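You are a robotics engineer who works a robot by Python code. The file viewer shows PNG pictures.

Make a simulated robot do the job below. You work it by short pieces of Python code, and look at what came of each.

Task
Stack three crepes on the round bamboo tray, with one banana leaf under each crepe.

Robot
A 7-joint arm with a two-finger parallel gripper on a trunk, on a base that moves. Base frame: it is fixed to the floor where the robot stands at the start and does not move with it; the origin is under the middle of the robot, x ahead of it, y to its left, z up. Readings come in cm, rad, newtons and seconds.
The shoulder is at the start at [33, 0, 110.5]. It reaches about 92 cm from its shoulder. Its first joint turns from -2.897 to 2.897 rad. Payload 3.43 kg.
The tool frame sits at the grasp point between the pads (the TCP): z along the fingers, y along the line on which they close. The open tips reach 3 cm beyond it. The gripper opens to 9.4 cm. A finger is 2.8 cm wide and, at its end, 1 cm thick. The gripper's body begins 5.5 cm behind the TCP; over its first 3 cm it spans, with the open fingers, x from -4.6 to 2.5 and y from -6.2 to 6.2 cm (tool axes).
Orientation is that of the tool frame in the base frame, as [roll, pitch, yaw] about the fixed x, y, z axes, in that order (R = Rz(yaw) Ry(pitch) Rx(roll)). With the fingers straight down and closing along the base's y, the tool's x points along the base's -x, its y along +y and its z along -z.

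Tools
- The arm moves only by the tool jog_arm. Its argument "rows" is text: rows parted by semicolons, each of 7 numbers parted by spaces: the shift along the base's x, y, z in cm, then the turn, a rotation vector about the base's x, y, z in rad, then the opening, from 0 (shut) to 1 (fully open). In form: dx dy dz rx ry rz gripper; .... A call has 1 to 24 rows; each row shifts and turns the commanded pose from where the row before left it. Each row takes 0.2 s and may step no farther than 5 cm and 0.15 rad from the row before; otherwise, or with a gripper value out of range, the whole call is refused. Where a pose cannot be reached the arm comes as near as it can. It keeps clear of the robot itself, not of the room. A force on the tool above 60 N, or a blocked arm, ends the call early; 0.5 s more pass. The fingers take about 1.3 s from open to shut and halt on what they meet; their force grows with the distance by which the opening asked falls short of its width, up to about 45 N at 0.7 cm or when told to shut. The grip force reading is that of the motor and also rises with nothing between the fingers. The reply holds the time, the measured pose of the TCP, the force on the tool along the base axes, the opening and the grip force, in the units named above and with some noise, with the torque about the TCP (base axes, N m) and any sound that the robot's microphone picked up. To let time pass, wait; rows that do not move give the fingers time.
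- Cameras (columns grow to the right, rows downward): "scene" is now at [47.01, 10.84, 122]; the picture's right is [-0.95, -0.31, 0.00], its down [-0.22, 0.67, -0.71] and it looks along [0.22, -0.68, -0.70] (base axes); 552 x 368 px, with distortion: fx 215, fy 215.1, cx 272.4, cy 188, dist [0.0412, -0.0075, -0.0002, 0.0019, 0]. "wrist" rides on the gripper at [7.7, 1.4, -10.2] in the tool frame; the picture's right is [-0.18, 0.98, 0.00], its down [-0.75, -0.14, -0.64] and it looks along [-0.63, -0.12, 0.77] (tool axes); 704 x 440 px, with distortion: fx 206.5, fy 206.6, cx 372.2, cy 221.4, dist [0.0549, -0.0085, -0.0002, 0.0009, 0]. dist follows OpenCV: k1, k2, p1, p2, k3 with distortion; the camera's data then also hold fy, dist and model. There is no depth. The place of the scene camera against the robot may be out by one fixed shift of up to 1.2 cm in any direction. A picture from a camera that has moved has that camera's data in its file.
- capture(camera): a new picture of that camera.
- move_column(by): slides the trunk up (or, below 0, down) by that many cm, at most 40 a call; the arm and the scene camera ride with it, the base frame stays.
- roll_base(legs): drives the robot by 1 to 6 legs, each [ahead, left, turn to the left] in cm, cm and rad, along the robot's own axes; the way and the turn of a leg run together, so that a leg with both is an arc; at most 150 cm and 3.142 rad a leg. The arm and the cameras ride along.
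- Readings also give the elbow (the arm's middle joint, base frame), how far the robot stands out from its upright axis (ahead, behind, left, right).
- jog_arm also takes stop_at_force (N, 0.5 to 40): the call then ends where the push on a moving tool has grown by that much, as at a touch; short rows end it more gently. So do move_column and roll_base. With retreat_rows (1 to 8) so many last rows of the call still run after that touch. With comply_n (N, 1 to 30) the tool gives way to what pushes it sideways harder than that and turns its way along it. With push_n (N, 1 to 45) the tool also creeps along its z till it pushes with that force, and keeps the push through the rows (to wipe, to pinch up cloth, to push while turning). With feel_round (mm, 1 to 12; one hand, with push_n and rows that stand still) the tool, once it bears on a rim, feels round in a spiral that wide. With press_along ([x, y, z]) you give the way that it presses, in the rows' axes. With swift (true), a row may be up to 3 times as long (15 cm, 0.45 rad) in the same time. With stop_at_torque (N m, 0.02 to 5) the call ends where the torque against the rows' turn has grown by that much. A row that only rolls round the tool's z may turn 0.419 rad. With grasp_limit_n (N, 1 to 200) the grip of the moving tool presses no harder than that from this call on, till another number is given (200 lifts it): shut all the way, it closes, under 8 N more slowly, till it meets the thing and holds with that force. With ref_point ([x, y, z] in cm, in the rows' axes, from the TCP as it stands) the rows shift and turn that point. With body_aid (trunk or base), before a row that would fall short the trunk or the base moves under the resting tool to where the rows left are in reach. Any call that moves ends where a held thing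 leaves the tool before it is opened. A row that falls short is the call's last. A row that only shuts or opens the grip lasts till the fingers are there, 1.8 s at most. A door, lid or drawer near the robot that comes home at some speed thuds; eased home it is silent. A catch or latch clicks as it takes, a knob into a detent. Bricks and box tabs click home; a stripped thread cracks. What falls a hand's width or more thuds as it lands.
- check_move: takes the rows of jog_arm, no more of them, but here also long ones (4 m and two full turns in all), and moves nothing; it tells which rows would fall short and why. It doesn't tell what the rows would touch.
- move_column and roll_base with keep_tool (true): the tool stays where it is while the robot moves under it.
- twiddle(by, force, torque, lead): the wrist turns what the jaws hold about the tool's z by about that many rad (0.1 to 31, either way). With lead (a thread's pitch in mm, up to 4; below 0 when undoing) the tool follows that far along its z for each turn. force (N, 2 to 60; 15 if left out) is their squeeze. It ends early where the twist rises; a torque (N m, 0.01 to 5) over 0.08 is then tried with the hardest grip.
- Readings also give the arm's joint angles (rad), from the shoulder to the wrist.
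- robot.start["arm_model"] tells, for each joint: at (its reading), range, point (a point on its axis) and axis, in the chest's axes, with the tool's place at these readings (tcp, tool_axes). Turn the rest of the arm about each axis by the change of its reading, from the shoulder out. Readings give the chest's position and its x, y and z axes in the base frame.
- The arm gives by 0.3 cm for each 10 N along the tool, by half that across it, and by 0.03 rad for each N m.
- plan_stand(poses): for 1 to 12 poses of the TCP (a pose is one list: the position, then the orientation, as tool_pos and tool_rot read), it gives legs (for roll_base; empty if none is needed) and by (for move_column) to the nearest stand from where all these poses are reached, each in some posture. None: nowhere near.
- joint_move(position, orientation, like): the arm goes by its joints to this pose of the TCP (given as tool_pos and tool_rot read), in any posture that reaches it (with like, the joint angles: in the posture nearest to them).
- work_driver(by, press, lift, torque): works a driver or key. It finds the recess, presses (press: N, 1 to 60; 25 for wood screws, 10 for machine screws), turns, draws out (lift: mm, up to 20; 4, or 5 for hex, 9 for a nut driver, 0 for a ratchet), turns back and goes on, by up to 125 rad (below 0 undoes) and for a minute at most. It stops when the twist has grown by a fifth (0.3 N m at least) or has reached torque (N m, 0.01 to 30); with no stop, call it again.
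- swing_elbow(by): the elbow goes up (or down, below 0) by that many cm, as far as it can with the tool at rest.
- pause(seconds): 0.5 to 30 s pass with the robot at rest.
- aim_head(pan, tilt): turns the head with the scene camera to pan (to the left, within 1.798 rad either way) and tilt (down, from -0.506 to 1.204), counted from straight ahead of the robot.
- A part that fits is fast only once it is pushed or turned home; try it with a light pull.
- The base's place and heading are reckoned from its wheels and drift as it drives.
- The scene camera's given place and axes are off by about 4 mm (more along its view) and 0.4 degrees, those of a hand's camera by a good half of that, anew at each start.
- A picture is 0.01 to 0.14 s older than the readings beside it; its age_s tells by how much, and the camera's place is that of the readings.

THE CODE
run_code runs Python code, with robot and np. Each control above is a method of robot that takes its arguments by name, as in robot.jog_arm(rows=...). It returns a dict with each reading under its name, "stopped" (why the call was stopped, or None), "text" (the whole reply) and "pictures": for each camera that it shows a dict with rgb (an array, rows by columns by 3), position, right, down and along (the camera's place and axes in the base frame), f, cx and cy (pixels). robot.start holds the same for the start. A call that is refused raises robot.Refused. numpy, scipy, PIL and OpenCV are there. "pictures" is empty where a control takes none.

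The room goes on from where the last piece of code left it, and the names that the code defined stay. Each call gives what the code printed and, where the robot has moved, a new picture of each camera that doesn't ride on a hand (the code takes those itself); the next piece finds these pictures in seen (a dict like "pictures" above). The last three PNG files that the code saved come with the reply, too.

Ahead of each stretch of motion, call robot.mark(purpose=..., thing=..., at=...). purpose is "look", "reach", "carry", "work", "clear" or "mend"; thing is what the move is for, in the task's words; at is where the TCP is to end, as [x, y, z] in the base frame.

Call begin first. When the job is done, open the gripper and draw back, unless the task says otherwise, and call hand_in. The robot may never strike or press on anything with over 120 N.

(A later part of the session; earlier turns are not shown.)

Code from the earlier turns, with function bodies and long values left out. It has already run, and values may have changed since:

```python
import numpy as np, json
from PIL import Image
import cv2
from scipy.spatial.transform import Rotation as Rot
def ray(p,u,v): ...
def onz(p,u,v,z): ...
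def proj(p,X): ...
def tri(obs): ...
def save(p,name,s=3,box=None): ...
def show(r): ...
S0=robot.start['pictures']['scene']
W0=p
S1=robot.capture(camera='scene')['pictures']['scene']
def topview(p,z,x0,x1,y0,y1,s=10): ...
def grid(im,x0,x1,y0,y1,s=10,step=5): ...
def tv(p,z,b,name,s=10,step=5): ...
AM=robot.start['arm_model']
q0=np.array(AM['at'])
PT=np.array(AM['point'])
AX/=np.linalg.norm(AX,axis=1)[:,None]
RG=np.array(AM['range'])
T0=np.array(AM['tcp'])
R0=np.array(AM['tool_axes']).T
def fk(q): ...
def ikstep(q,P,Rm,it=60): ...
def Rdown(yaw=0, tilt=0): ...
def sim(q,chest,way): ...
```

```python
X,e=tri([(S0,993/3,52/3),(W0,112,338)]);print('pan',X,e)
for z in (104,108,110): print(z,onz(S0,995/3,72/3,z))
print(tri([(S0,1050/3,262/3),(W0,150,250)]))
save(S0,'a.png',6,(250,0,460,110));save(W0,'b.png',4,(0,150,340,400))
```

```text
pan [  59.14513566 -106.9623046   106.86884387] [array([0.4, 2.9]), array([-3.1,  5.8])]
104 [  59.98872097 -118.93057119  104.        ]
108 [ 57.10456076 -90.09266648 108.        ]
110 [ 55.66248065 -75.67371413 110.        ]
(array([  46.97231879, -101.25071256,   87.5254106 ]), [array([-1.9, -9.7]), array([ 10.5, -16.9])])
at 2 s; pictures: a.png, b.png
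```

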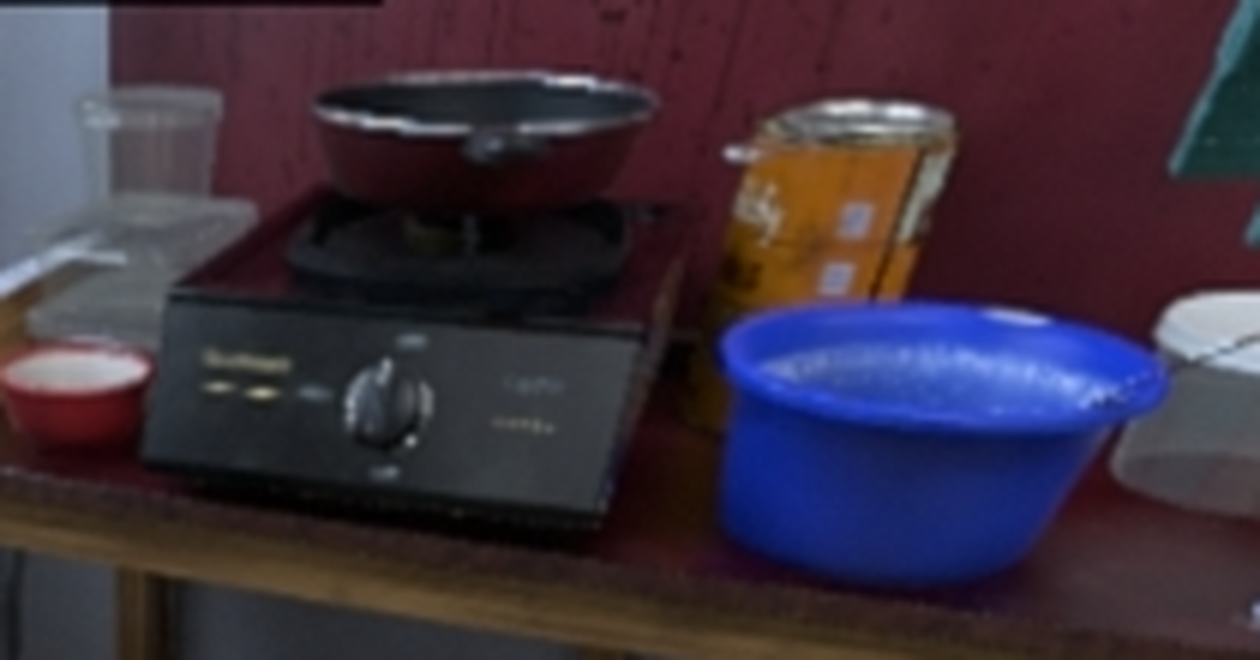

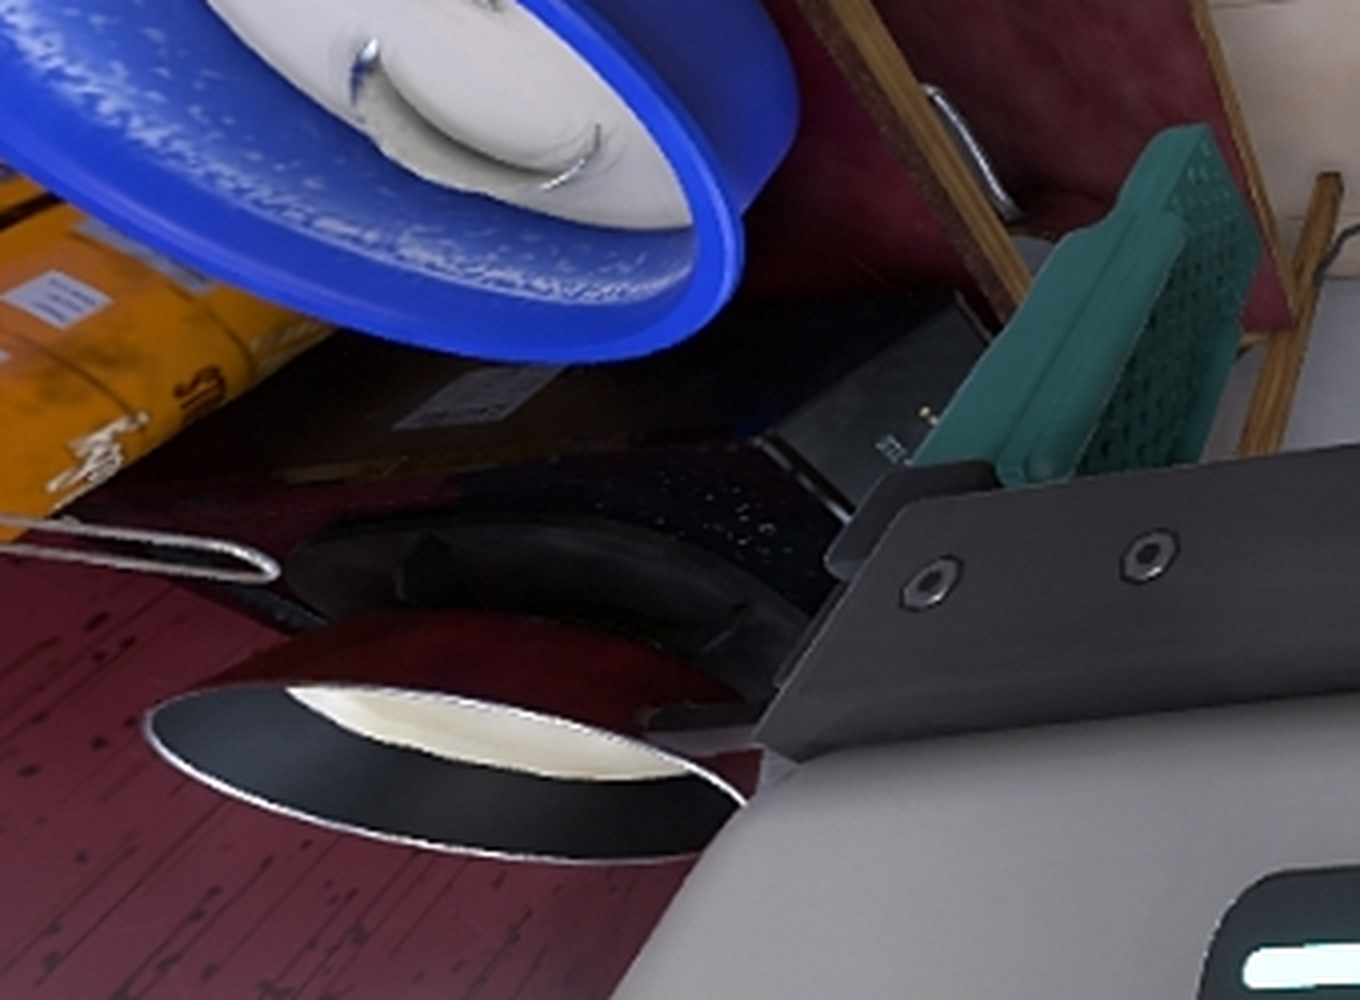

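```python
robot.mark(purpose='reach',thing='banana leaf',at=[56.3,-61,115.4])
r=robot.roll_base(legs=[[27,-15,0]]);show(r)
S2=robot.capture(camera='scene')['pictures']['scene']
W2=robot.capture(camera='wrist')['pictures']['wrist']
print({a:b for a,b in S2.items() if a!='rgb'})
save(S2,'a.png');save(W2,'b.png',2)
tv(S2,82.5,(60,140,-65,45),'c.png',12)
```

```text
clock: 4.2
tool_pos: [56.83, -61.07, 115.39]
tool_rot: [3.14, -0.001, 3.142]
force: [0.3, -0.7, -0.1]
wrist_torque: [-0.01, 0.01, -0.05]
opening: 9.37
grip_force: 0.0
joint angles: [2.468, 1.792, -1.016, 1.874, 1.983, -2.011, -0.436]
elbow: [34.39, -39.77, 120.47]
trunk travel left (down, up): [-30.0, 31.0]
robot x, y, heading: [27.7, -15.14, 0.001]
stands out: [55.4, 45.0, 32.9, 52.3]
chest position: [60.57, -14.86, 110.44]
chest axes: [[1.0, 0.0015, -0.0001], [-0.0015, 1.0, 0.0001], [0.0001, -0.0001, 1.0]]
head pan, tilt: [-0.248, 0.749]
{'position': array([ 80.73,   2.29, 122.28]), 'right': array([-2.445e-01, -9.697e-01, -1.000e-04]), 'down': array([-0.6606,  0.1666, -0.732 ]), 'along': array([ 0.7098, -0.1789, -0.6813]), 'f': 215.0, 'cx': 272.4, 'cy': 188.0, 'fy': 215.1, 'dist': array([ 0.0412, -0.0075, -0.0002,  0.0019,  0.    ]), 'model': 'radial', 'age_s': 0.028}
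at 4 s; pictures: scene, a.png, b.png, c.png
```

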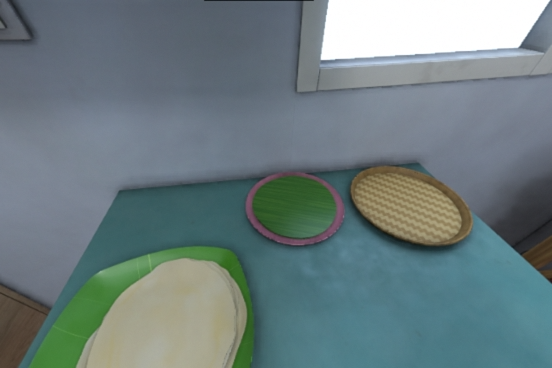

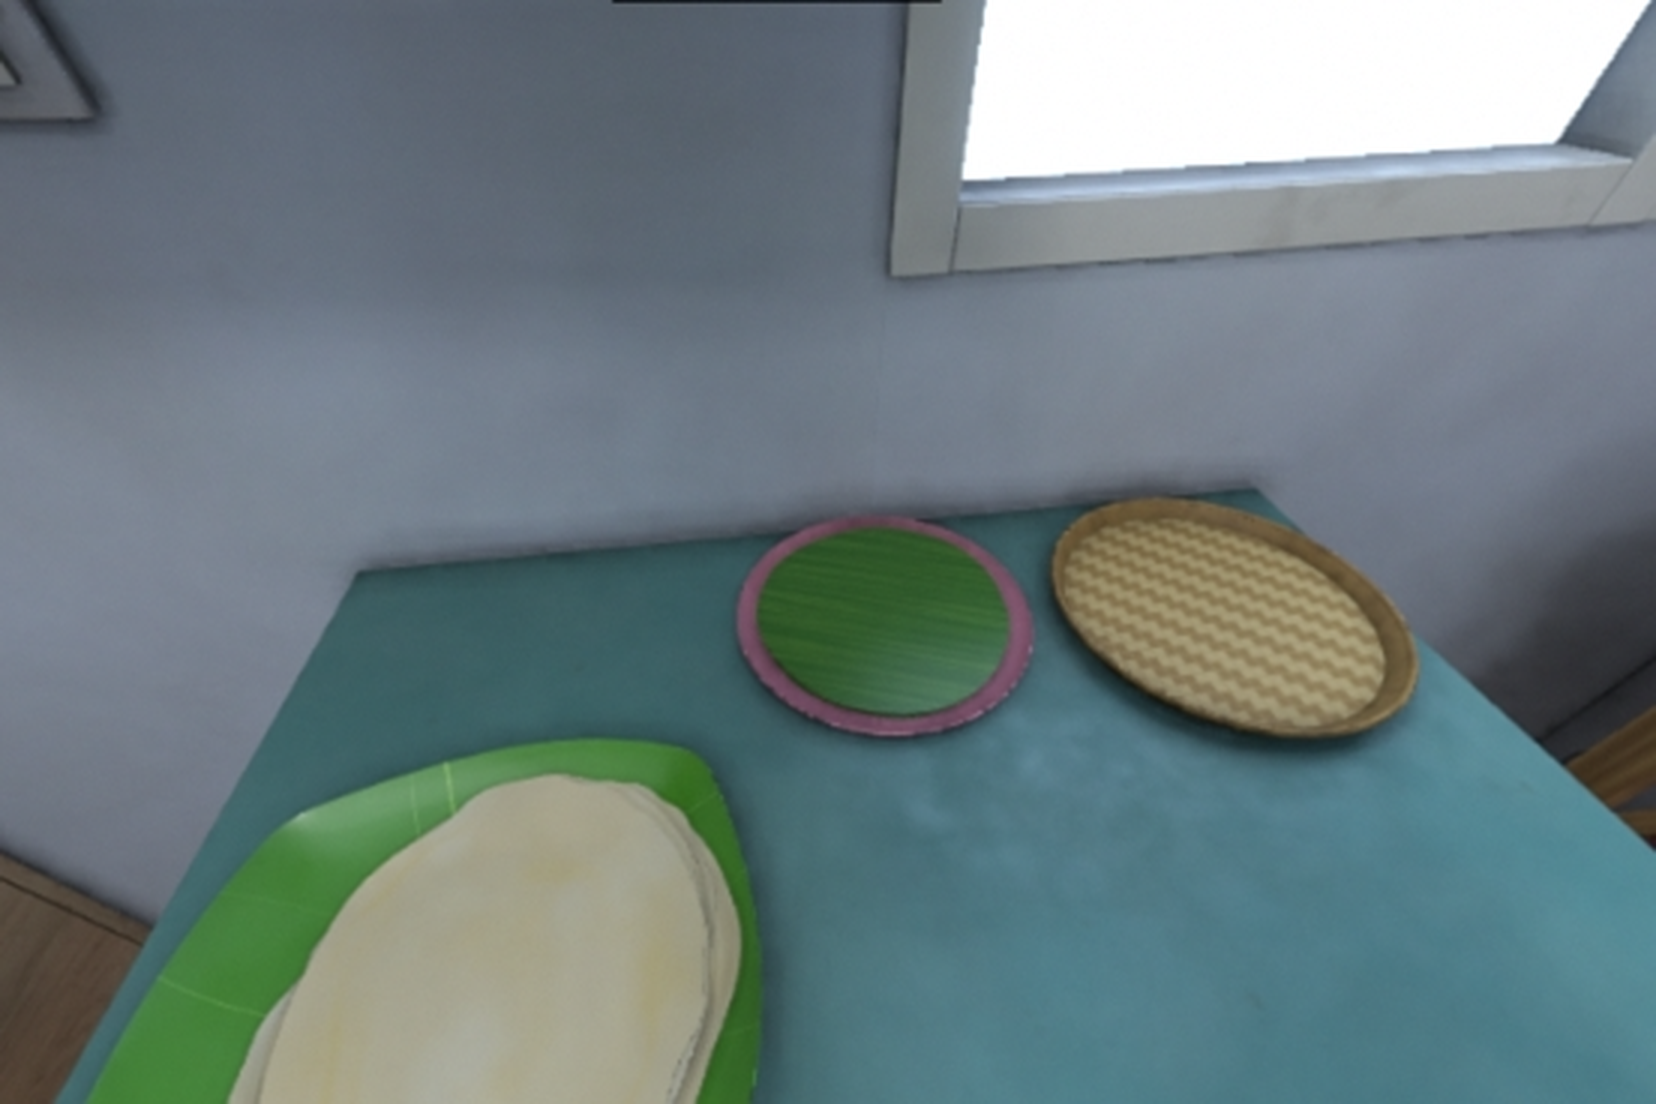

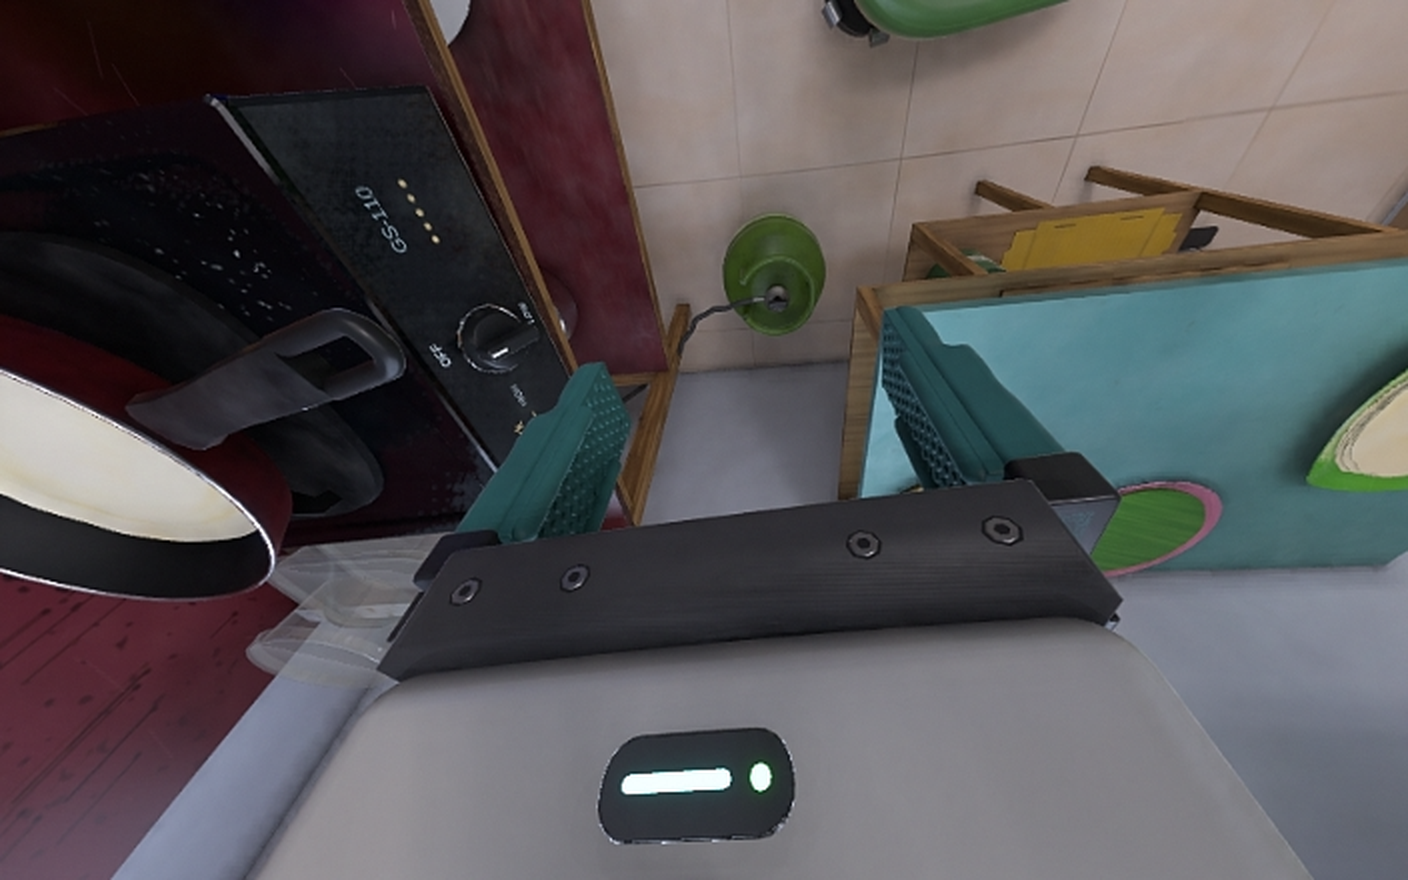

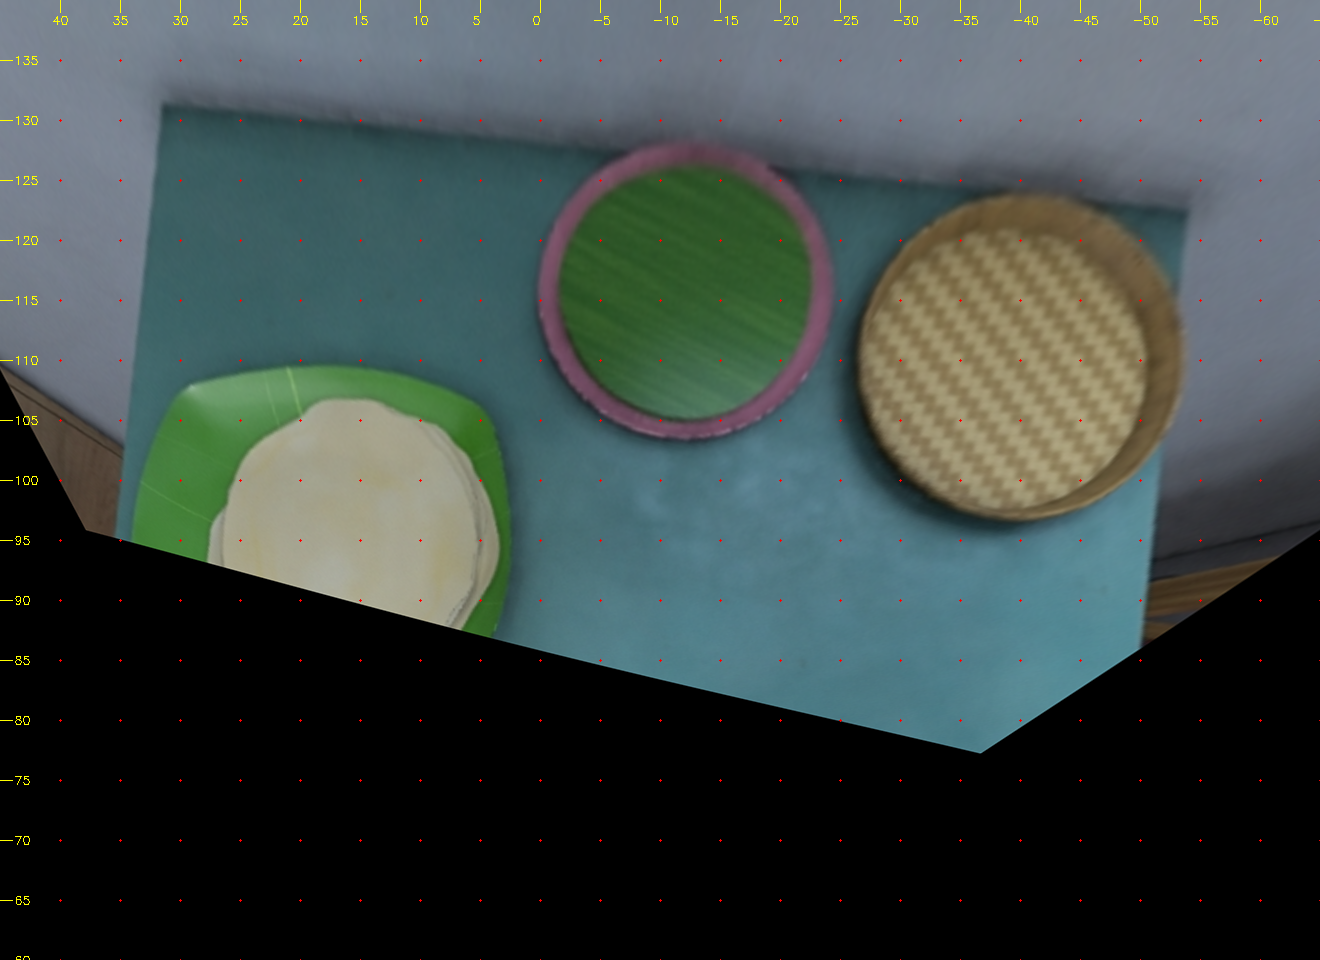

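```python
robot.mark(purpose='look',thing='crepes, banana leaves and bamboo tray',at=[56.8,-61,115.4])
r=robot.aim_head(pan=-0.25,tilt=1.05)
def cap(cam,n=1):
    ps=[robot.capture(camera=cam)['pictures'][cam] for _ in range(n)]
    p=dict(ps[-1]);p['rgb']=np.mean([q['rgb'] for q in ps],0).round().astype('u1');return p
S3=cap('scene',4)
print(r['clock'],{a:b for a,b in S3.items() if a!='rgb'})
save(S3,'a.png',7,(60,165,270,335))
save(S3,'b.png',6,(230,70,490,210))
save(W2,'c.png',8,(530,160,704,300))
```

```text
5.5 {'position': array([ 78.77,   2.8 , 119.77]), 'right': array([-2.445e-01, -9.696e-01, -1.000e-04]), 'down': array([-0.841 ,  0.2121, -0.4977]), 'along': array([ 0.4826, -0.1216, -0.8673]), 'f': 215.0, 'cx': 272.4, 'cy': 188.0, 'fy': 215.1, 'dist': array([ 0.0412, -0.0075, -0.0002,  0.0019,  0.    ]), 'model': 'radial', 'age_s': 0.026}
at 5 s; pictures: scene, a.png, b.png, c.png
```

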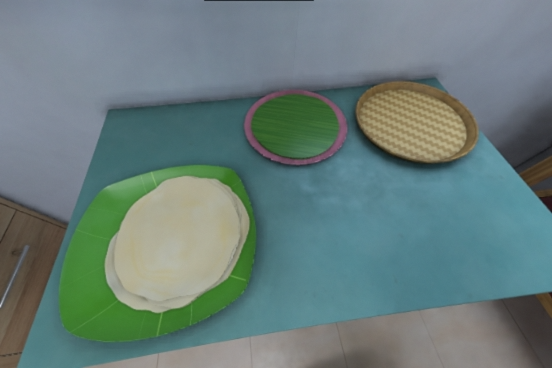

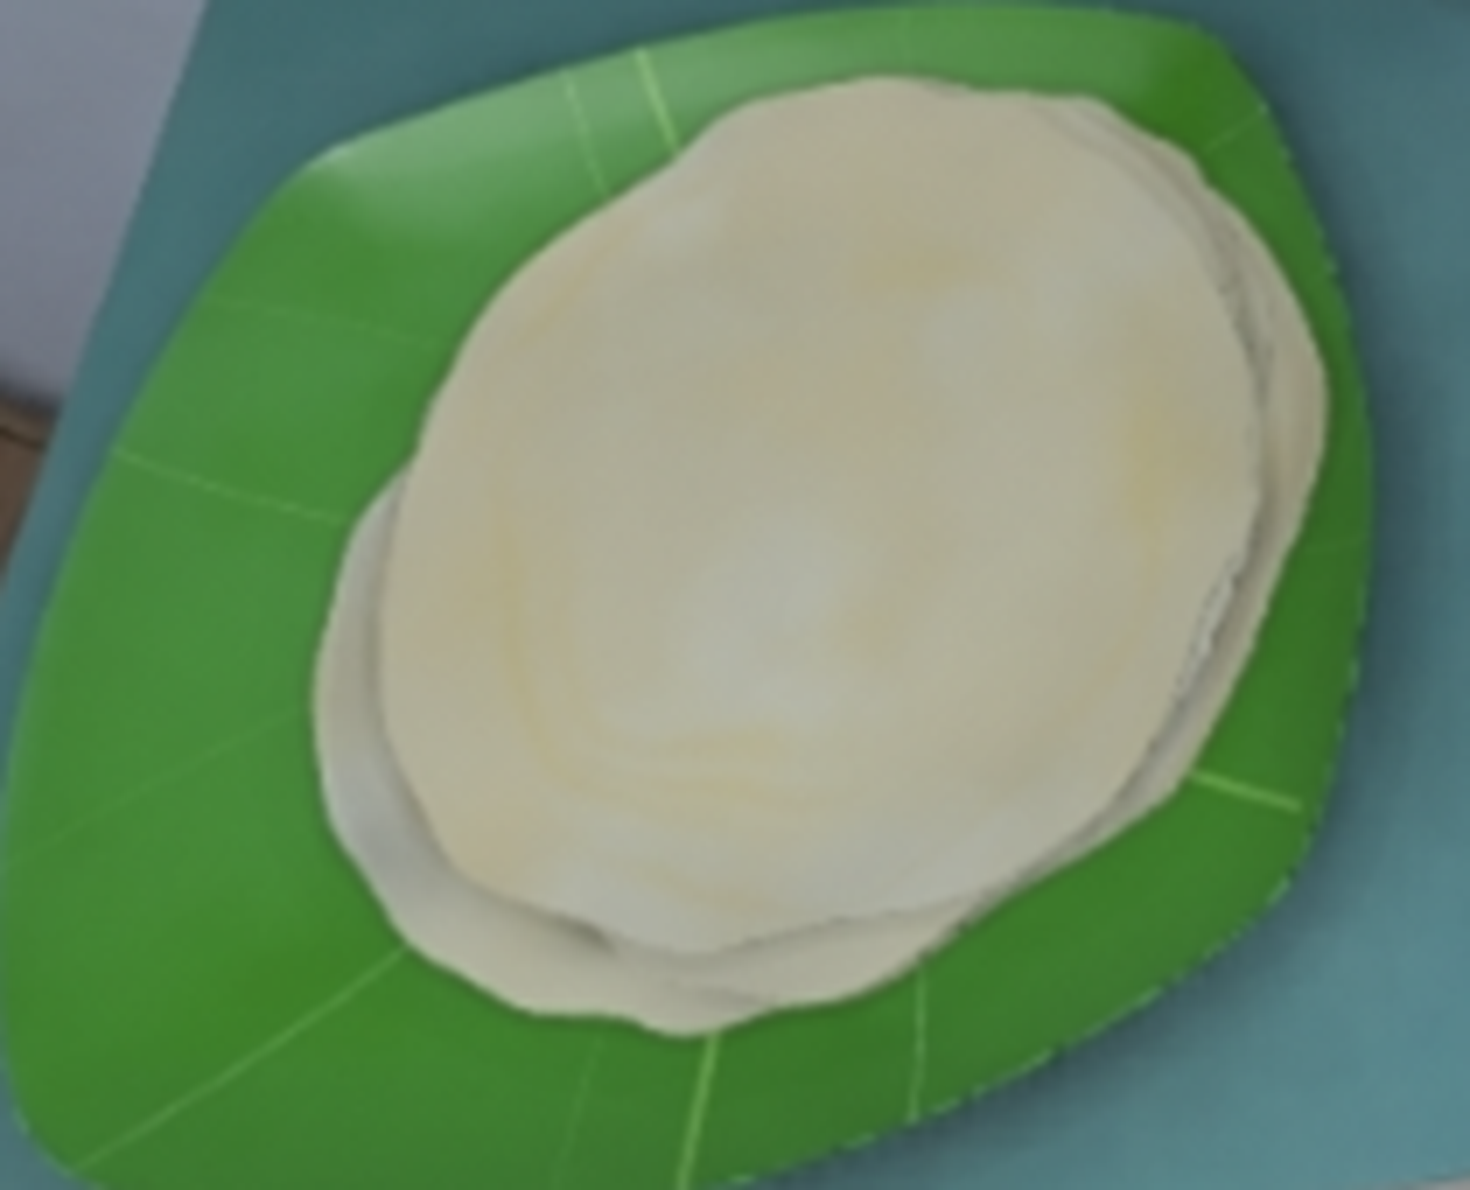

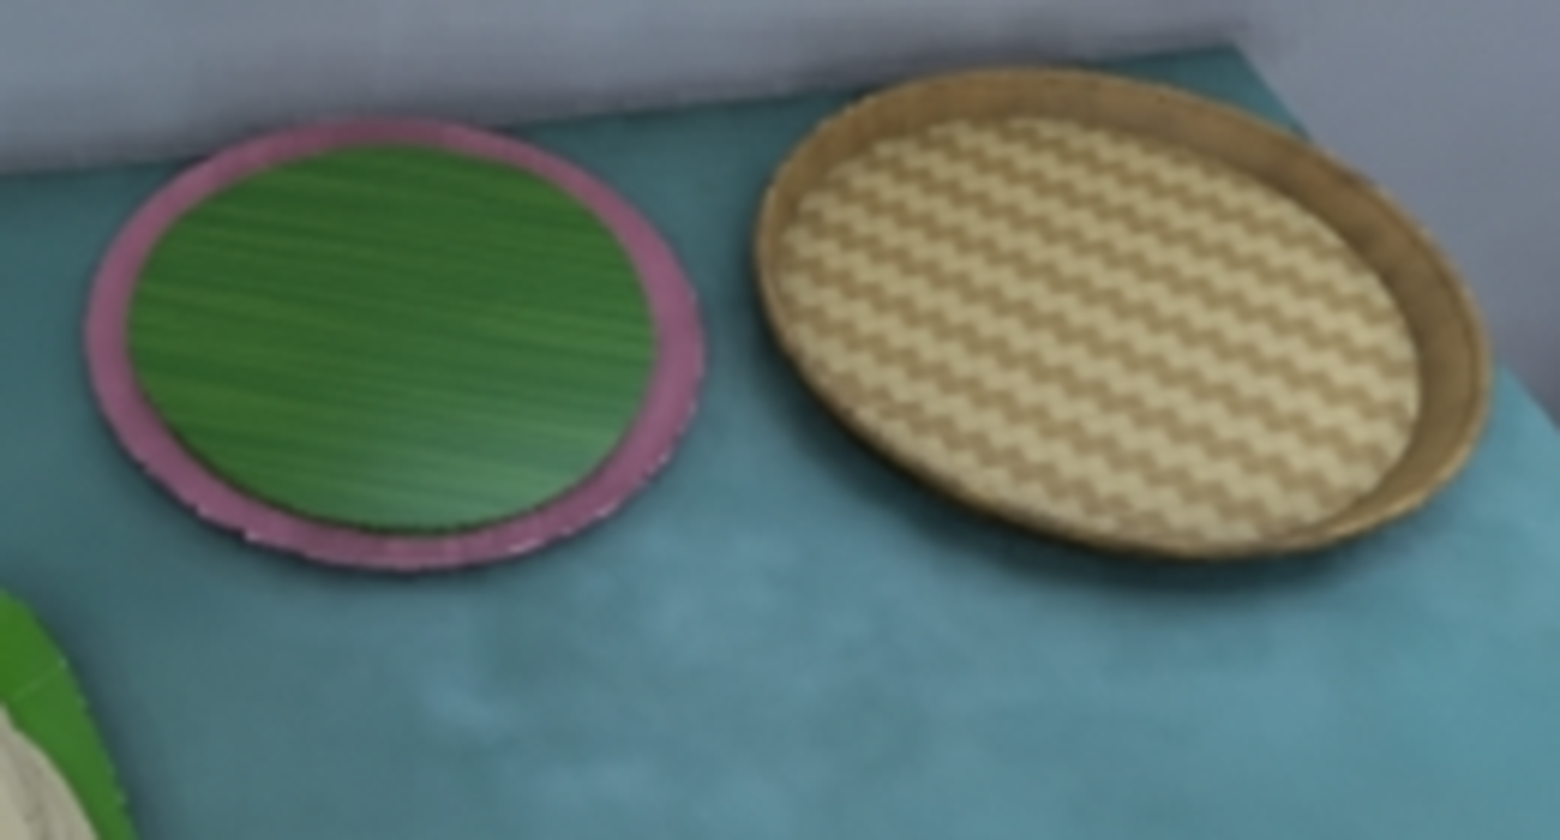

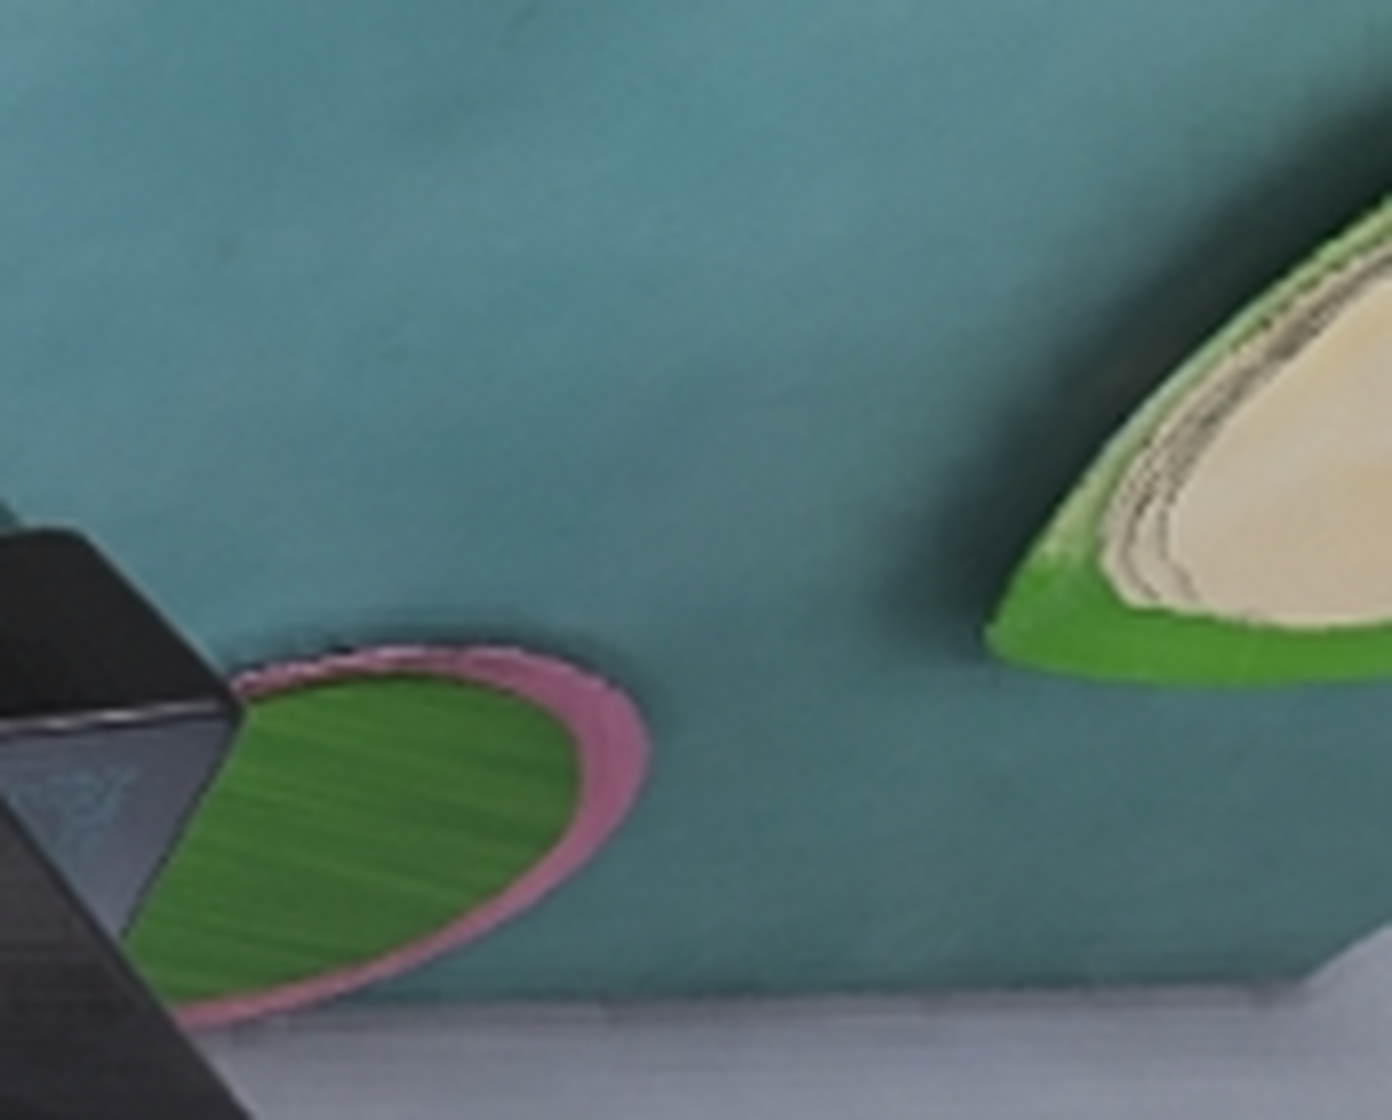

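```python
from scipy.optimize import least_squares
from scipy.interpolate import CubicSpline, PchipInterpolator
def fitc(P):
    P=np.array(P)[:,:2];A=np.c_[2*P,np.ones(len(P))];s=np.linalg.lstsq(A,(P**2).sum(1),rcond=None)[0]
    R=np.sqrt(s[2]+s[0]**2+s[1]**2);return s[:2].round(2),round(R,2),np.std(np.linalg.norm(P-s[:2],axis=1)).round(2)
def outline(p,z,c,R,fn,s=10):
    b=(c[0]-R,c[0]+R,c[1]-R,c[1]+R);im=topview(p,z,*b,s);m=fn(im).astype('u1')
    m=cv2.morphologyEx(m,cv2.MORPH_OPEN,np.ones((3,3)))
    cs,_=cv2.findContours(m,cv2.RETR_EXTERNAL,cv2.CHAIN_APPROX_NONE);cn=max(cs,key=cv2.contourArea)[:,0]
    return np.c_[b[1]-cn[:,1]/s,b[3]-cn[:,0]/s],cv2.contourArea(cn)/s/s
isleaf=lambda im:(im[...,1].astype(int)>im[...,0]+12)&(im[...,1].astype(int)>im[...,2].astype(int)+12)&(im[...,1]>1.22*im[...,2])
ispink=lambda im:(im[...,0].astype(int)>im[...,1].astype(int)+3)&(im[...,2].astype(int)>im[...,1].astype(int))&(im[...,0].astype(int)>im[...,2].astype(int)+3)
istray=lambda im:(im[...,0].astype(int)>im[...,2].astype(int)+8)&(im[...,0].astype(int)>im[...,1].astype(int)-3)
iscrepe=lambda im:(im[...,0].astype(int)>im[...,1].astype(int)-18)&(im[...,0]>120)&(im[...,0].astype(int)>im[...,2].astype(int)-3)
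for nm,c,fn,R,zs in [('leaf',(116,-12),isleaf,13,(82.5,83.5,84.5)),('pink',(116,-12),ispink,14,(83,84,85)),('tray',(110,-40),istray,16,(84,85,86)),('crepe',(95,15),iscrepe,15,(84,85,86))]:
    for z in zs:
        print(nm,z,[fitc(outline(p_,z,c,R,fn)[0]) for p_ in (S1,S3)])
ST={'r':r}
def Rof(r): return Rot.from_euler('xyz',r['tool_rot']).as_matrix()
def mkrows(way,g0=None,v=4.0,w=0.12,start=None,ease=True):
    # way: list of (pos,R or None,grip or None); smooth path through the points
    r=ST['r'];P=[np.array(r['tool_pos'],float) if start is None else np.array(start[0],float)];Rs=[Rof(r) if start is None else start[1]];G=[ST.get('g',1.0) if g0 is None else g0]
    for p_,R_,g_ in way:
        P.append(np.array(p_,float));Rs.append(Rs[-1] if R_ is None else R_);G.append(G[-1] if g_ is None else g_)
    P=np.array(P);RV=np.array([Rot.from_matrix(R_@Rs[0].T).as_rotvec() for R_ in Rs])
    d=np.maximum(np.maximum(np.linalg.norm(np.diff(P,axis=0),axis=1)/v,np.linalg.norm(np.diff(RV,axis=0),axis=1)/w),.05)
    t=np.r_[0,np.cumsum(d)];f=PchipInterpolator(t,np.c_[P,RV,G])
    n=int(np.ceil(t[-1]))+(1 if ease else 0)
    while True:
        wt=np.ones(n)
        if ease and n>2: wt[0]=wt[-1]=.5
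        Y=f(np.r_[0,np.cumsum(wt)]/wt.sum()*t[-1])
        rows=[np.r_[Y[i+1,:3]-Y[i,:3],(Rot.from_rotvec(Y[i+1,3:6])*Rot.from_rotvec(Y[i,3:6]).inv()).as_rotvec(),np.clip(Y[i+1,6],0,1)] for i in range(n)]
        if max(np.linalg.norm(x[:3]) for x in rows)<4.95 and max(np.linalg.norm(x[3:6]) for x in rows)<.148: return rows
        n+=1
def txt(rows): return '; '.join(' '.join('%.4f'%x for x in r_) for r_ in rows)
def brief(r):
    print('t',r['clock'],'pos',r['tool_pos'],'rot',r['tool_rot'],'F',r['force'],'T',r['wrist_torque'],'open',r['opening'],'gf',r['grip_force'],'elbow',r['elbow'],'stop',r['stopped'])
    known=('clock','tool_pos','tool_rot','force','wrist_torque','opening','grip_force','joint angles','elbow','trunk travel','robot x','stands out','chest','head pan')
    for l in r['text'].split('\n'):
        if l and not l.startswith(known): print('   >',l)
def jog(rows,**k):
    for i in range(0,len(rows),24):
        r=robot.jog_arm(rows=txt(rows[i:i+24]),**k);ST['r']=r;ST['g']=float(rows[min(i+23,len(rows)-1)][6]);brief(r)
        if r['stopped']:break
    return r
rows=mkrows([((84,-46,109),Rdown(),0.8),((108,-14,97),Rdown(),0.5)])
print(len(rows));print(robot.check_move(rows=txt(rows))['text'])
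```

```text
leaf 82.5 [(array([116.03, -12.56]), np.float64(10.38), np.float64(0.15)), (array([115.72, -12.05]), np.float64(10.39), np.float64(0.15))]
leaf 83.5 [(array([114.45, -11.81]), np.float64(10.12), np.float64(0.15)), (array([114.73, -11.66]), np.float64(10.11), np.float64(0.14))]
leaf 84.5 [(array([112.9 , -11.07]), np.float64(9.85), np.float64(0.13)), (array([113.74, -11.26]), np.float64(9.83), np.float64(0.14))]
pink 83 [(array([115.5 , -12.18]), np.float64(11.96), np.float64(0.11)), (array([115.34, -11.86]), np.float64(11.97), np.float64(0.08))]
pink 84 [(array([113.91, -11.43]), np.float64(11.66), np.float64(0.11)), (array([114.34, -11.46]), np.float64(11.65), np.float64(0.07))]
pink 85 [(array([112.39, -10.7 ]), np.float64(10.87), np.float64(0.52)), (array([113.36, -11.06]), np.float64(11.32), np.float64(0.07))]
tray 84 [(array([109.2 , -38.67]), np.float64(13.44), np.float64(0.36)), (array([109.17, -38.3 ]), np.float64(13.14), np.float64(0.18))]
tray 85 [(array([107.74, -37.21]), np.float64(13.09), np.float64(0.35)), (array([108.32, -37.15]), np.float64(12.77), np.float64(0.17))]
tray 86 [(array([106.35, -35.89]), np.float64(12.62), np.float64(0.39)), (array([107.47, -36.05]), np.float64(12.38), np.float64(0.18))]
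crepe 84 [(array([93.97, 15.02]), np.float64(11.4), np.float64(0.46)), (array([94.05, 15.15]), np.float64(11.27), np.float64(0.38))]
crepe 85 [(array([92.91, 15.08]), np.float64(11.11), np.float64(0.45)), (array([93.62, 14.8 ]), np.float64(10.94), np.float64(0.37))]
crepe 86 [(array([91.84, 15.13]), np.float64(10.81), np.float64(0.44)), (array([93.2 , 14.46]), np.float64(10.63), np.float64(0.36))]
20
every row is in reach
at 5 s; pictures: scene
```

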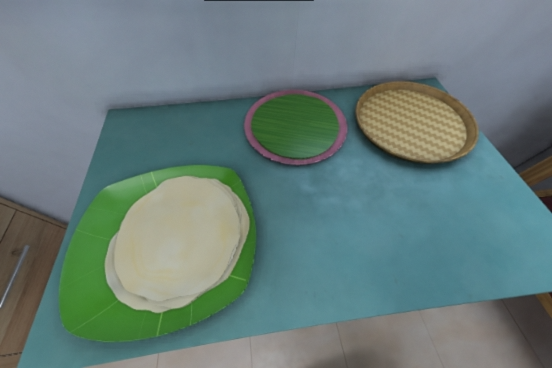

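```python
robot.mark(purpose='reach',thing='banana leaf',at=[114.5,-17.5,86.5])
r=jog(mkrows([((82,-48,110),Rdown(),0.85),((106,-26,100),Rdown(),0.55)]))
W3=cap('wrist',3)
r=jog(mkrows([((114.3,-17.5,93),Rdown(),0.55)],v=3.5))
W4=cap('wrist',3)
save(W3,'a.png',2);save(W4,'b.png',2)
```

```text
t 9.7 pos [106.11, -25.87, 100.07] rot [-3.14, 0.005, -3.138] F [0.2, -1.1, 0.2] T [-0.01, 0.0, 0.03] open 5.7 gf 0.2 elbow [77.9, -46.14, 121.11] stop None
   > joints allow a turn about the tool's z of: [1.92, -4.014]
t 11.2 pos [114.44, -17.61, 93.01] rot [-3.14, -0.007, 3.137] F [0.7, 0.1, 0.0] T [0.01, -0.02, 0.0] open 5.24 gf 0.0 elbow [88.25, -39.3, 116.64] stop None
   > joints allow a turn about the tool's z of: [2.094, -4.014]
at 11 s; pictures: scene, a.png, b.png
```

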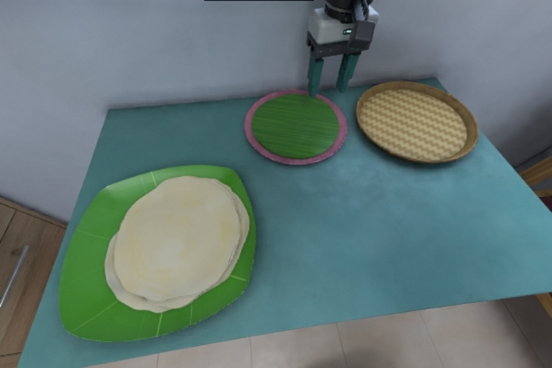

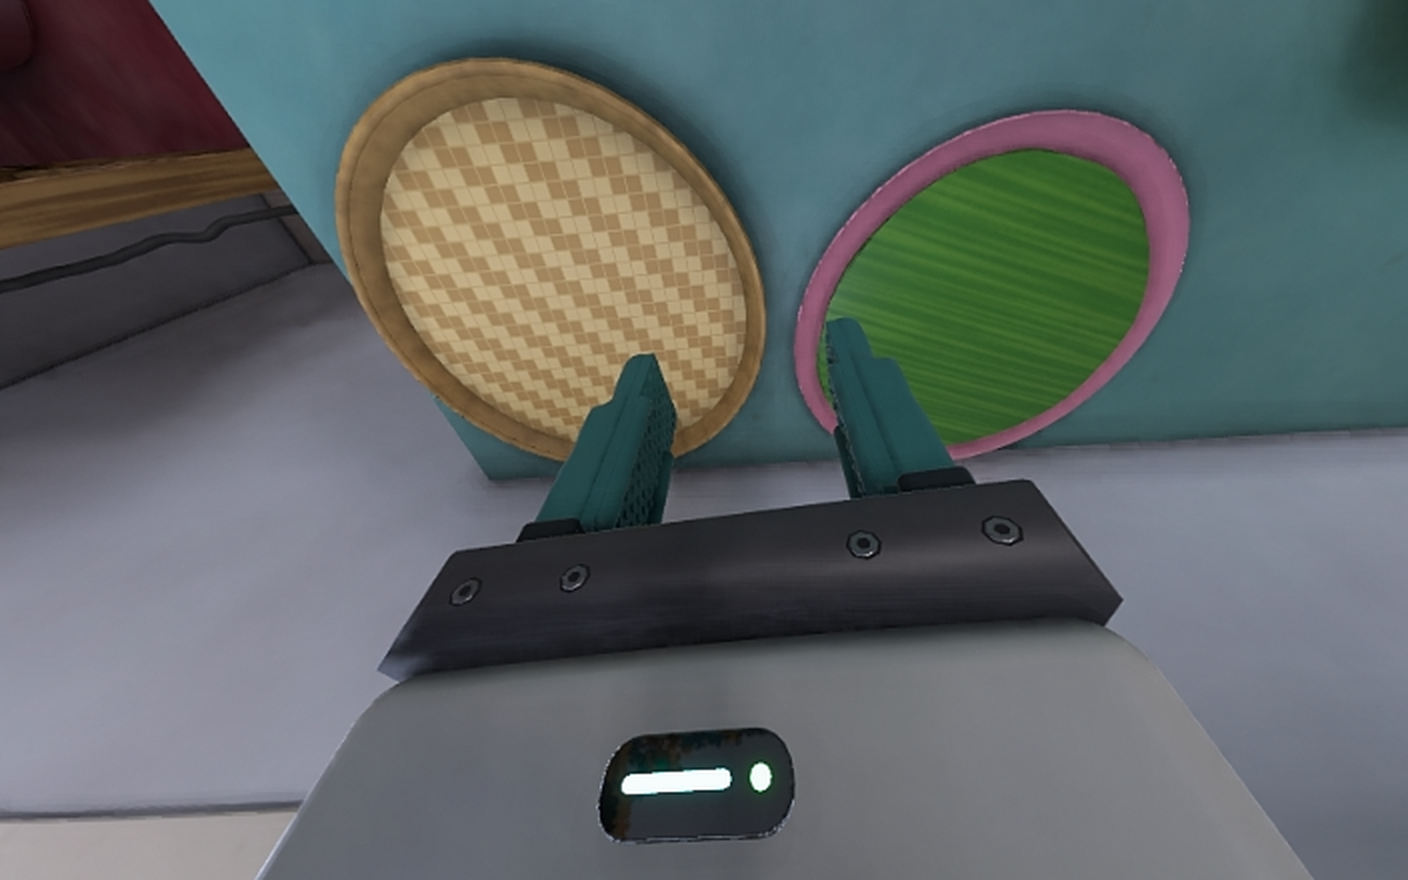

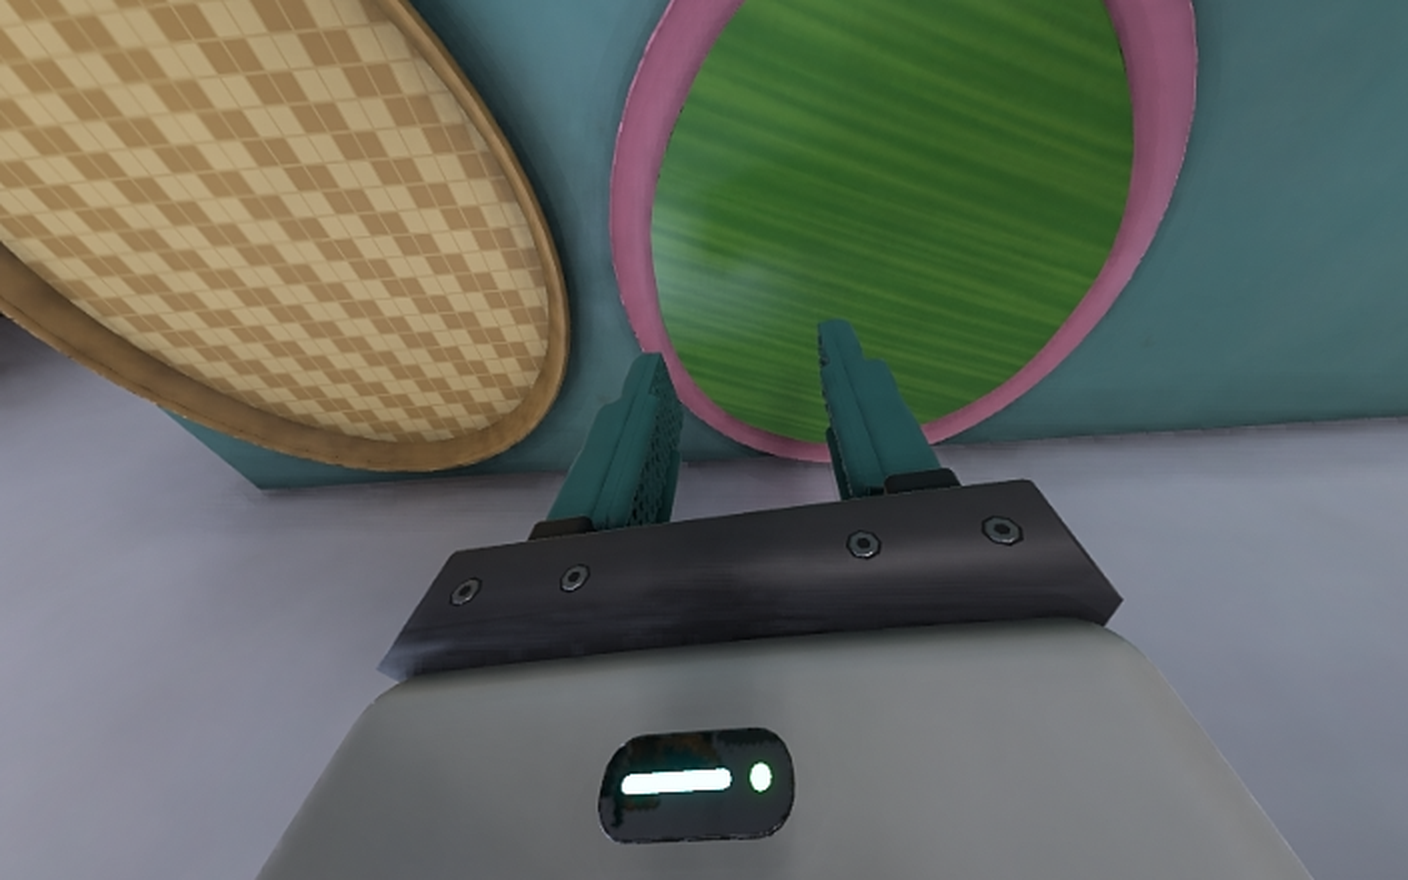

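```python
save(W4,'a.png',5,(290,0,620,240))
b=(92,130,-54,4)
def rob(P,c0,R0,it=6):
    c=np.array(c0,float);R=R0
    for th in (1.5,1,.6,.4,.3,.25):
        m=np.abs(np.linalg.norm(P-c,axis=1)-R)<th
        c,R,s=fitc(P[m])
    return c,float(R),float(s),int(m.sum())
for nm,c,fn,R,R0_,zs in [('leaf',(114.6,-11.7),isleaf,13,10.1,(82.5,83,83.5,84)),('pink',(114.6,-11.6),ispink,14,11.7,(83,83.5,84,84.5)),('tray',(108.8,-37.7),istray,16,13,(84,84.5,85))]:
    for z in zs:
        print(nm,z,[rob(outline(p_,z,c,R,fn)[0],c,R0_) for p_ in (W3,W4,S3)])
tv(W3,83.3,b,'b.png',22,2);tv(W4,83.3,b,'c.png',22,2)
```

```text
leaf 82.5 [(array([114.31, -11.39]), 10.32, 0.12, 408), (array([114.45, -11.49]), 10.44, 0.11, 397), (array([115.72, -12.02]), 10.37, 0.12, 543)]
leaf 83 [(array([114.01, -11.62]), 10.13, 0.12, 401), (array([114.26, -11.61]), 10.19, 0.11, 388), (array([115.22, -11.83]), 10.23, 0.12, 546)]
leaf 83.5 [(array([113.73, -11.87]), 9.94, 0.12, 397), (array([114.08, -11.72]), 9.93, 0.11, 378), (array([114.72, -11.63]), 10.09, 0.12, 543)]
leaf 84 [(array([113.44, -12.11]), 9.76, 0.12, 391), (array([113.88, -11.83]), 9.68, 0.11, 376), (array([114.24, -11.44]), 9.95, 0.12, 538)]
pink 83 [(array([114.16, -11.72]), 11.91, 0.05, 571), (array([114.47, -13.09]), 10.5, 0.12, 129), (array([115.34, -11.86]), 11.97, 0.08, 686)]
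pink 83.5 [(array([113.87, -11.95]), 11.69, 0.05, 564), (array([114.13, -11.91]), 11.41, 0.09, 193), (array([114.84, -11.66]), 11.81, 0.08, 674)]
pink 84 [(array([113.57, -12.19]), 11.47, 0.05, 551), (array([113.82, -11.76]), 11.36, 0.06, 220), (array([114.34, -11.46]), 11.65, 0.07, 662)]
pink 84.5 [(array([113.28, -12.42]), 11.25, 0.05, 543), (array([113.63, -11.85]), 11.07, 0.05, 215), (array([113.85, -11.26]), 11.48, 0.07, 657)]
tray 84 [(array([108.14, -37.85]), 12.75, 0.05, 634), (array([108. , -37.8]), 12.89, 0.05, 417), (array([109.25, -38.31]), 13.14, 0.13, 611)]
tray 84.5 [(array([107.95, -37.59]), 12.5, 0.04, 619), (array([107.97, -37.23]), 12.54, 0.04, 403), (array([108.82, -37.75]), 12.94, 0.13, 608)]
tray 85 [(array([107.76, -37.33]), 12.26, 0.05, 607), (array([108.1 , -36.54]), 12.05, 0.06, 307), (array([108.39, -37.16]), 12.77, 0.13, 613)]
at 11 s; pictures: a.png, b.png, c.png
```

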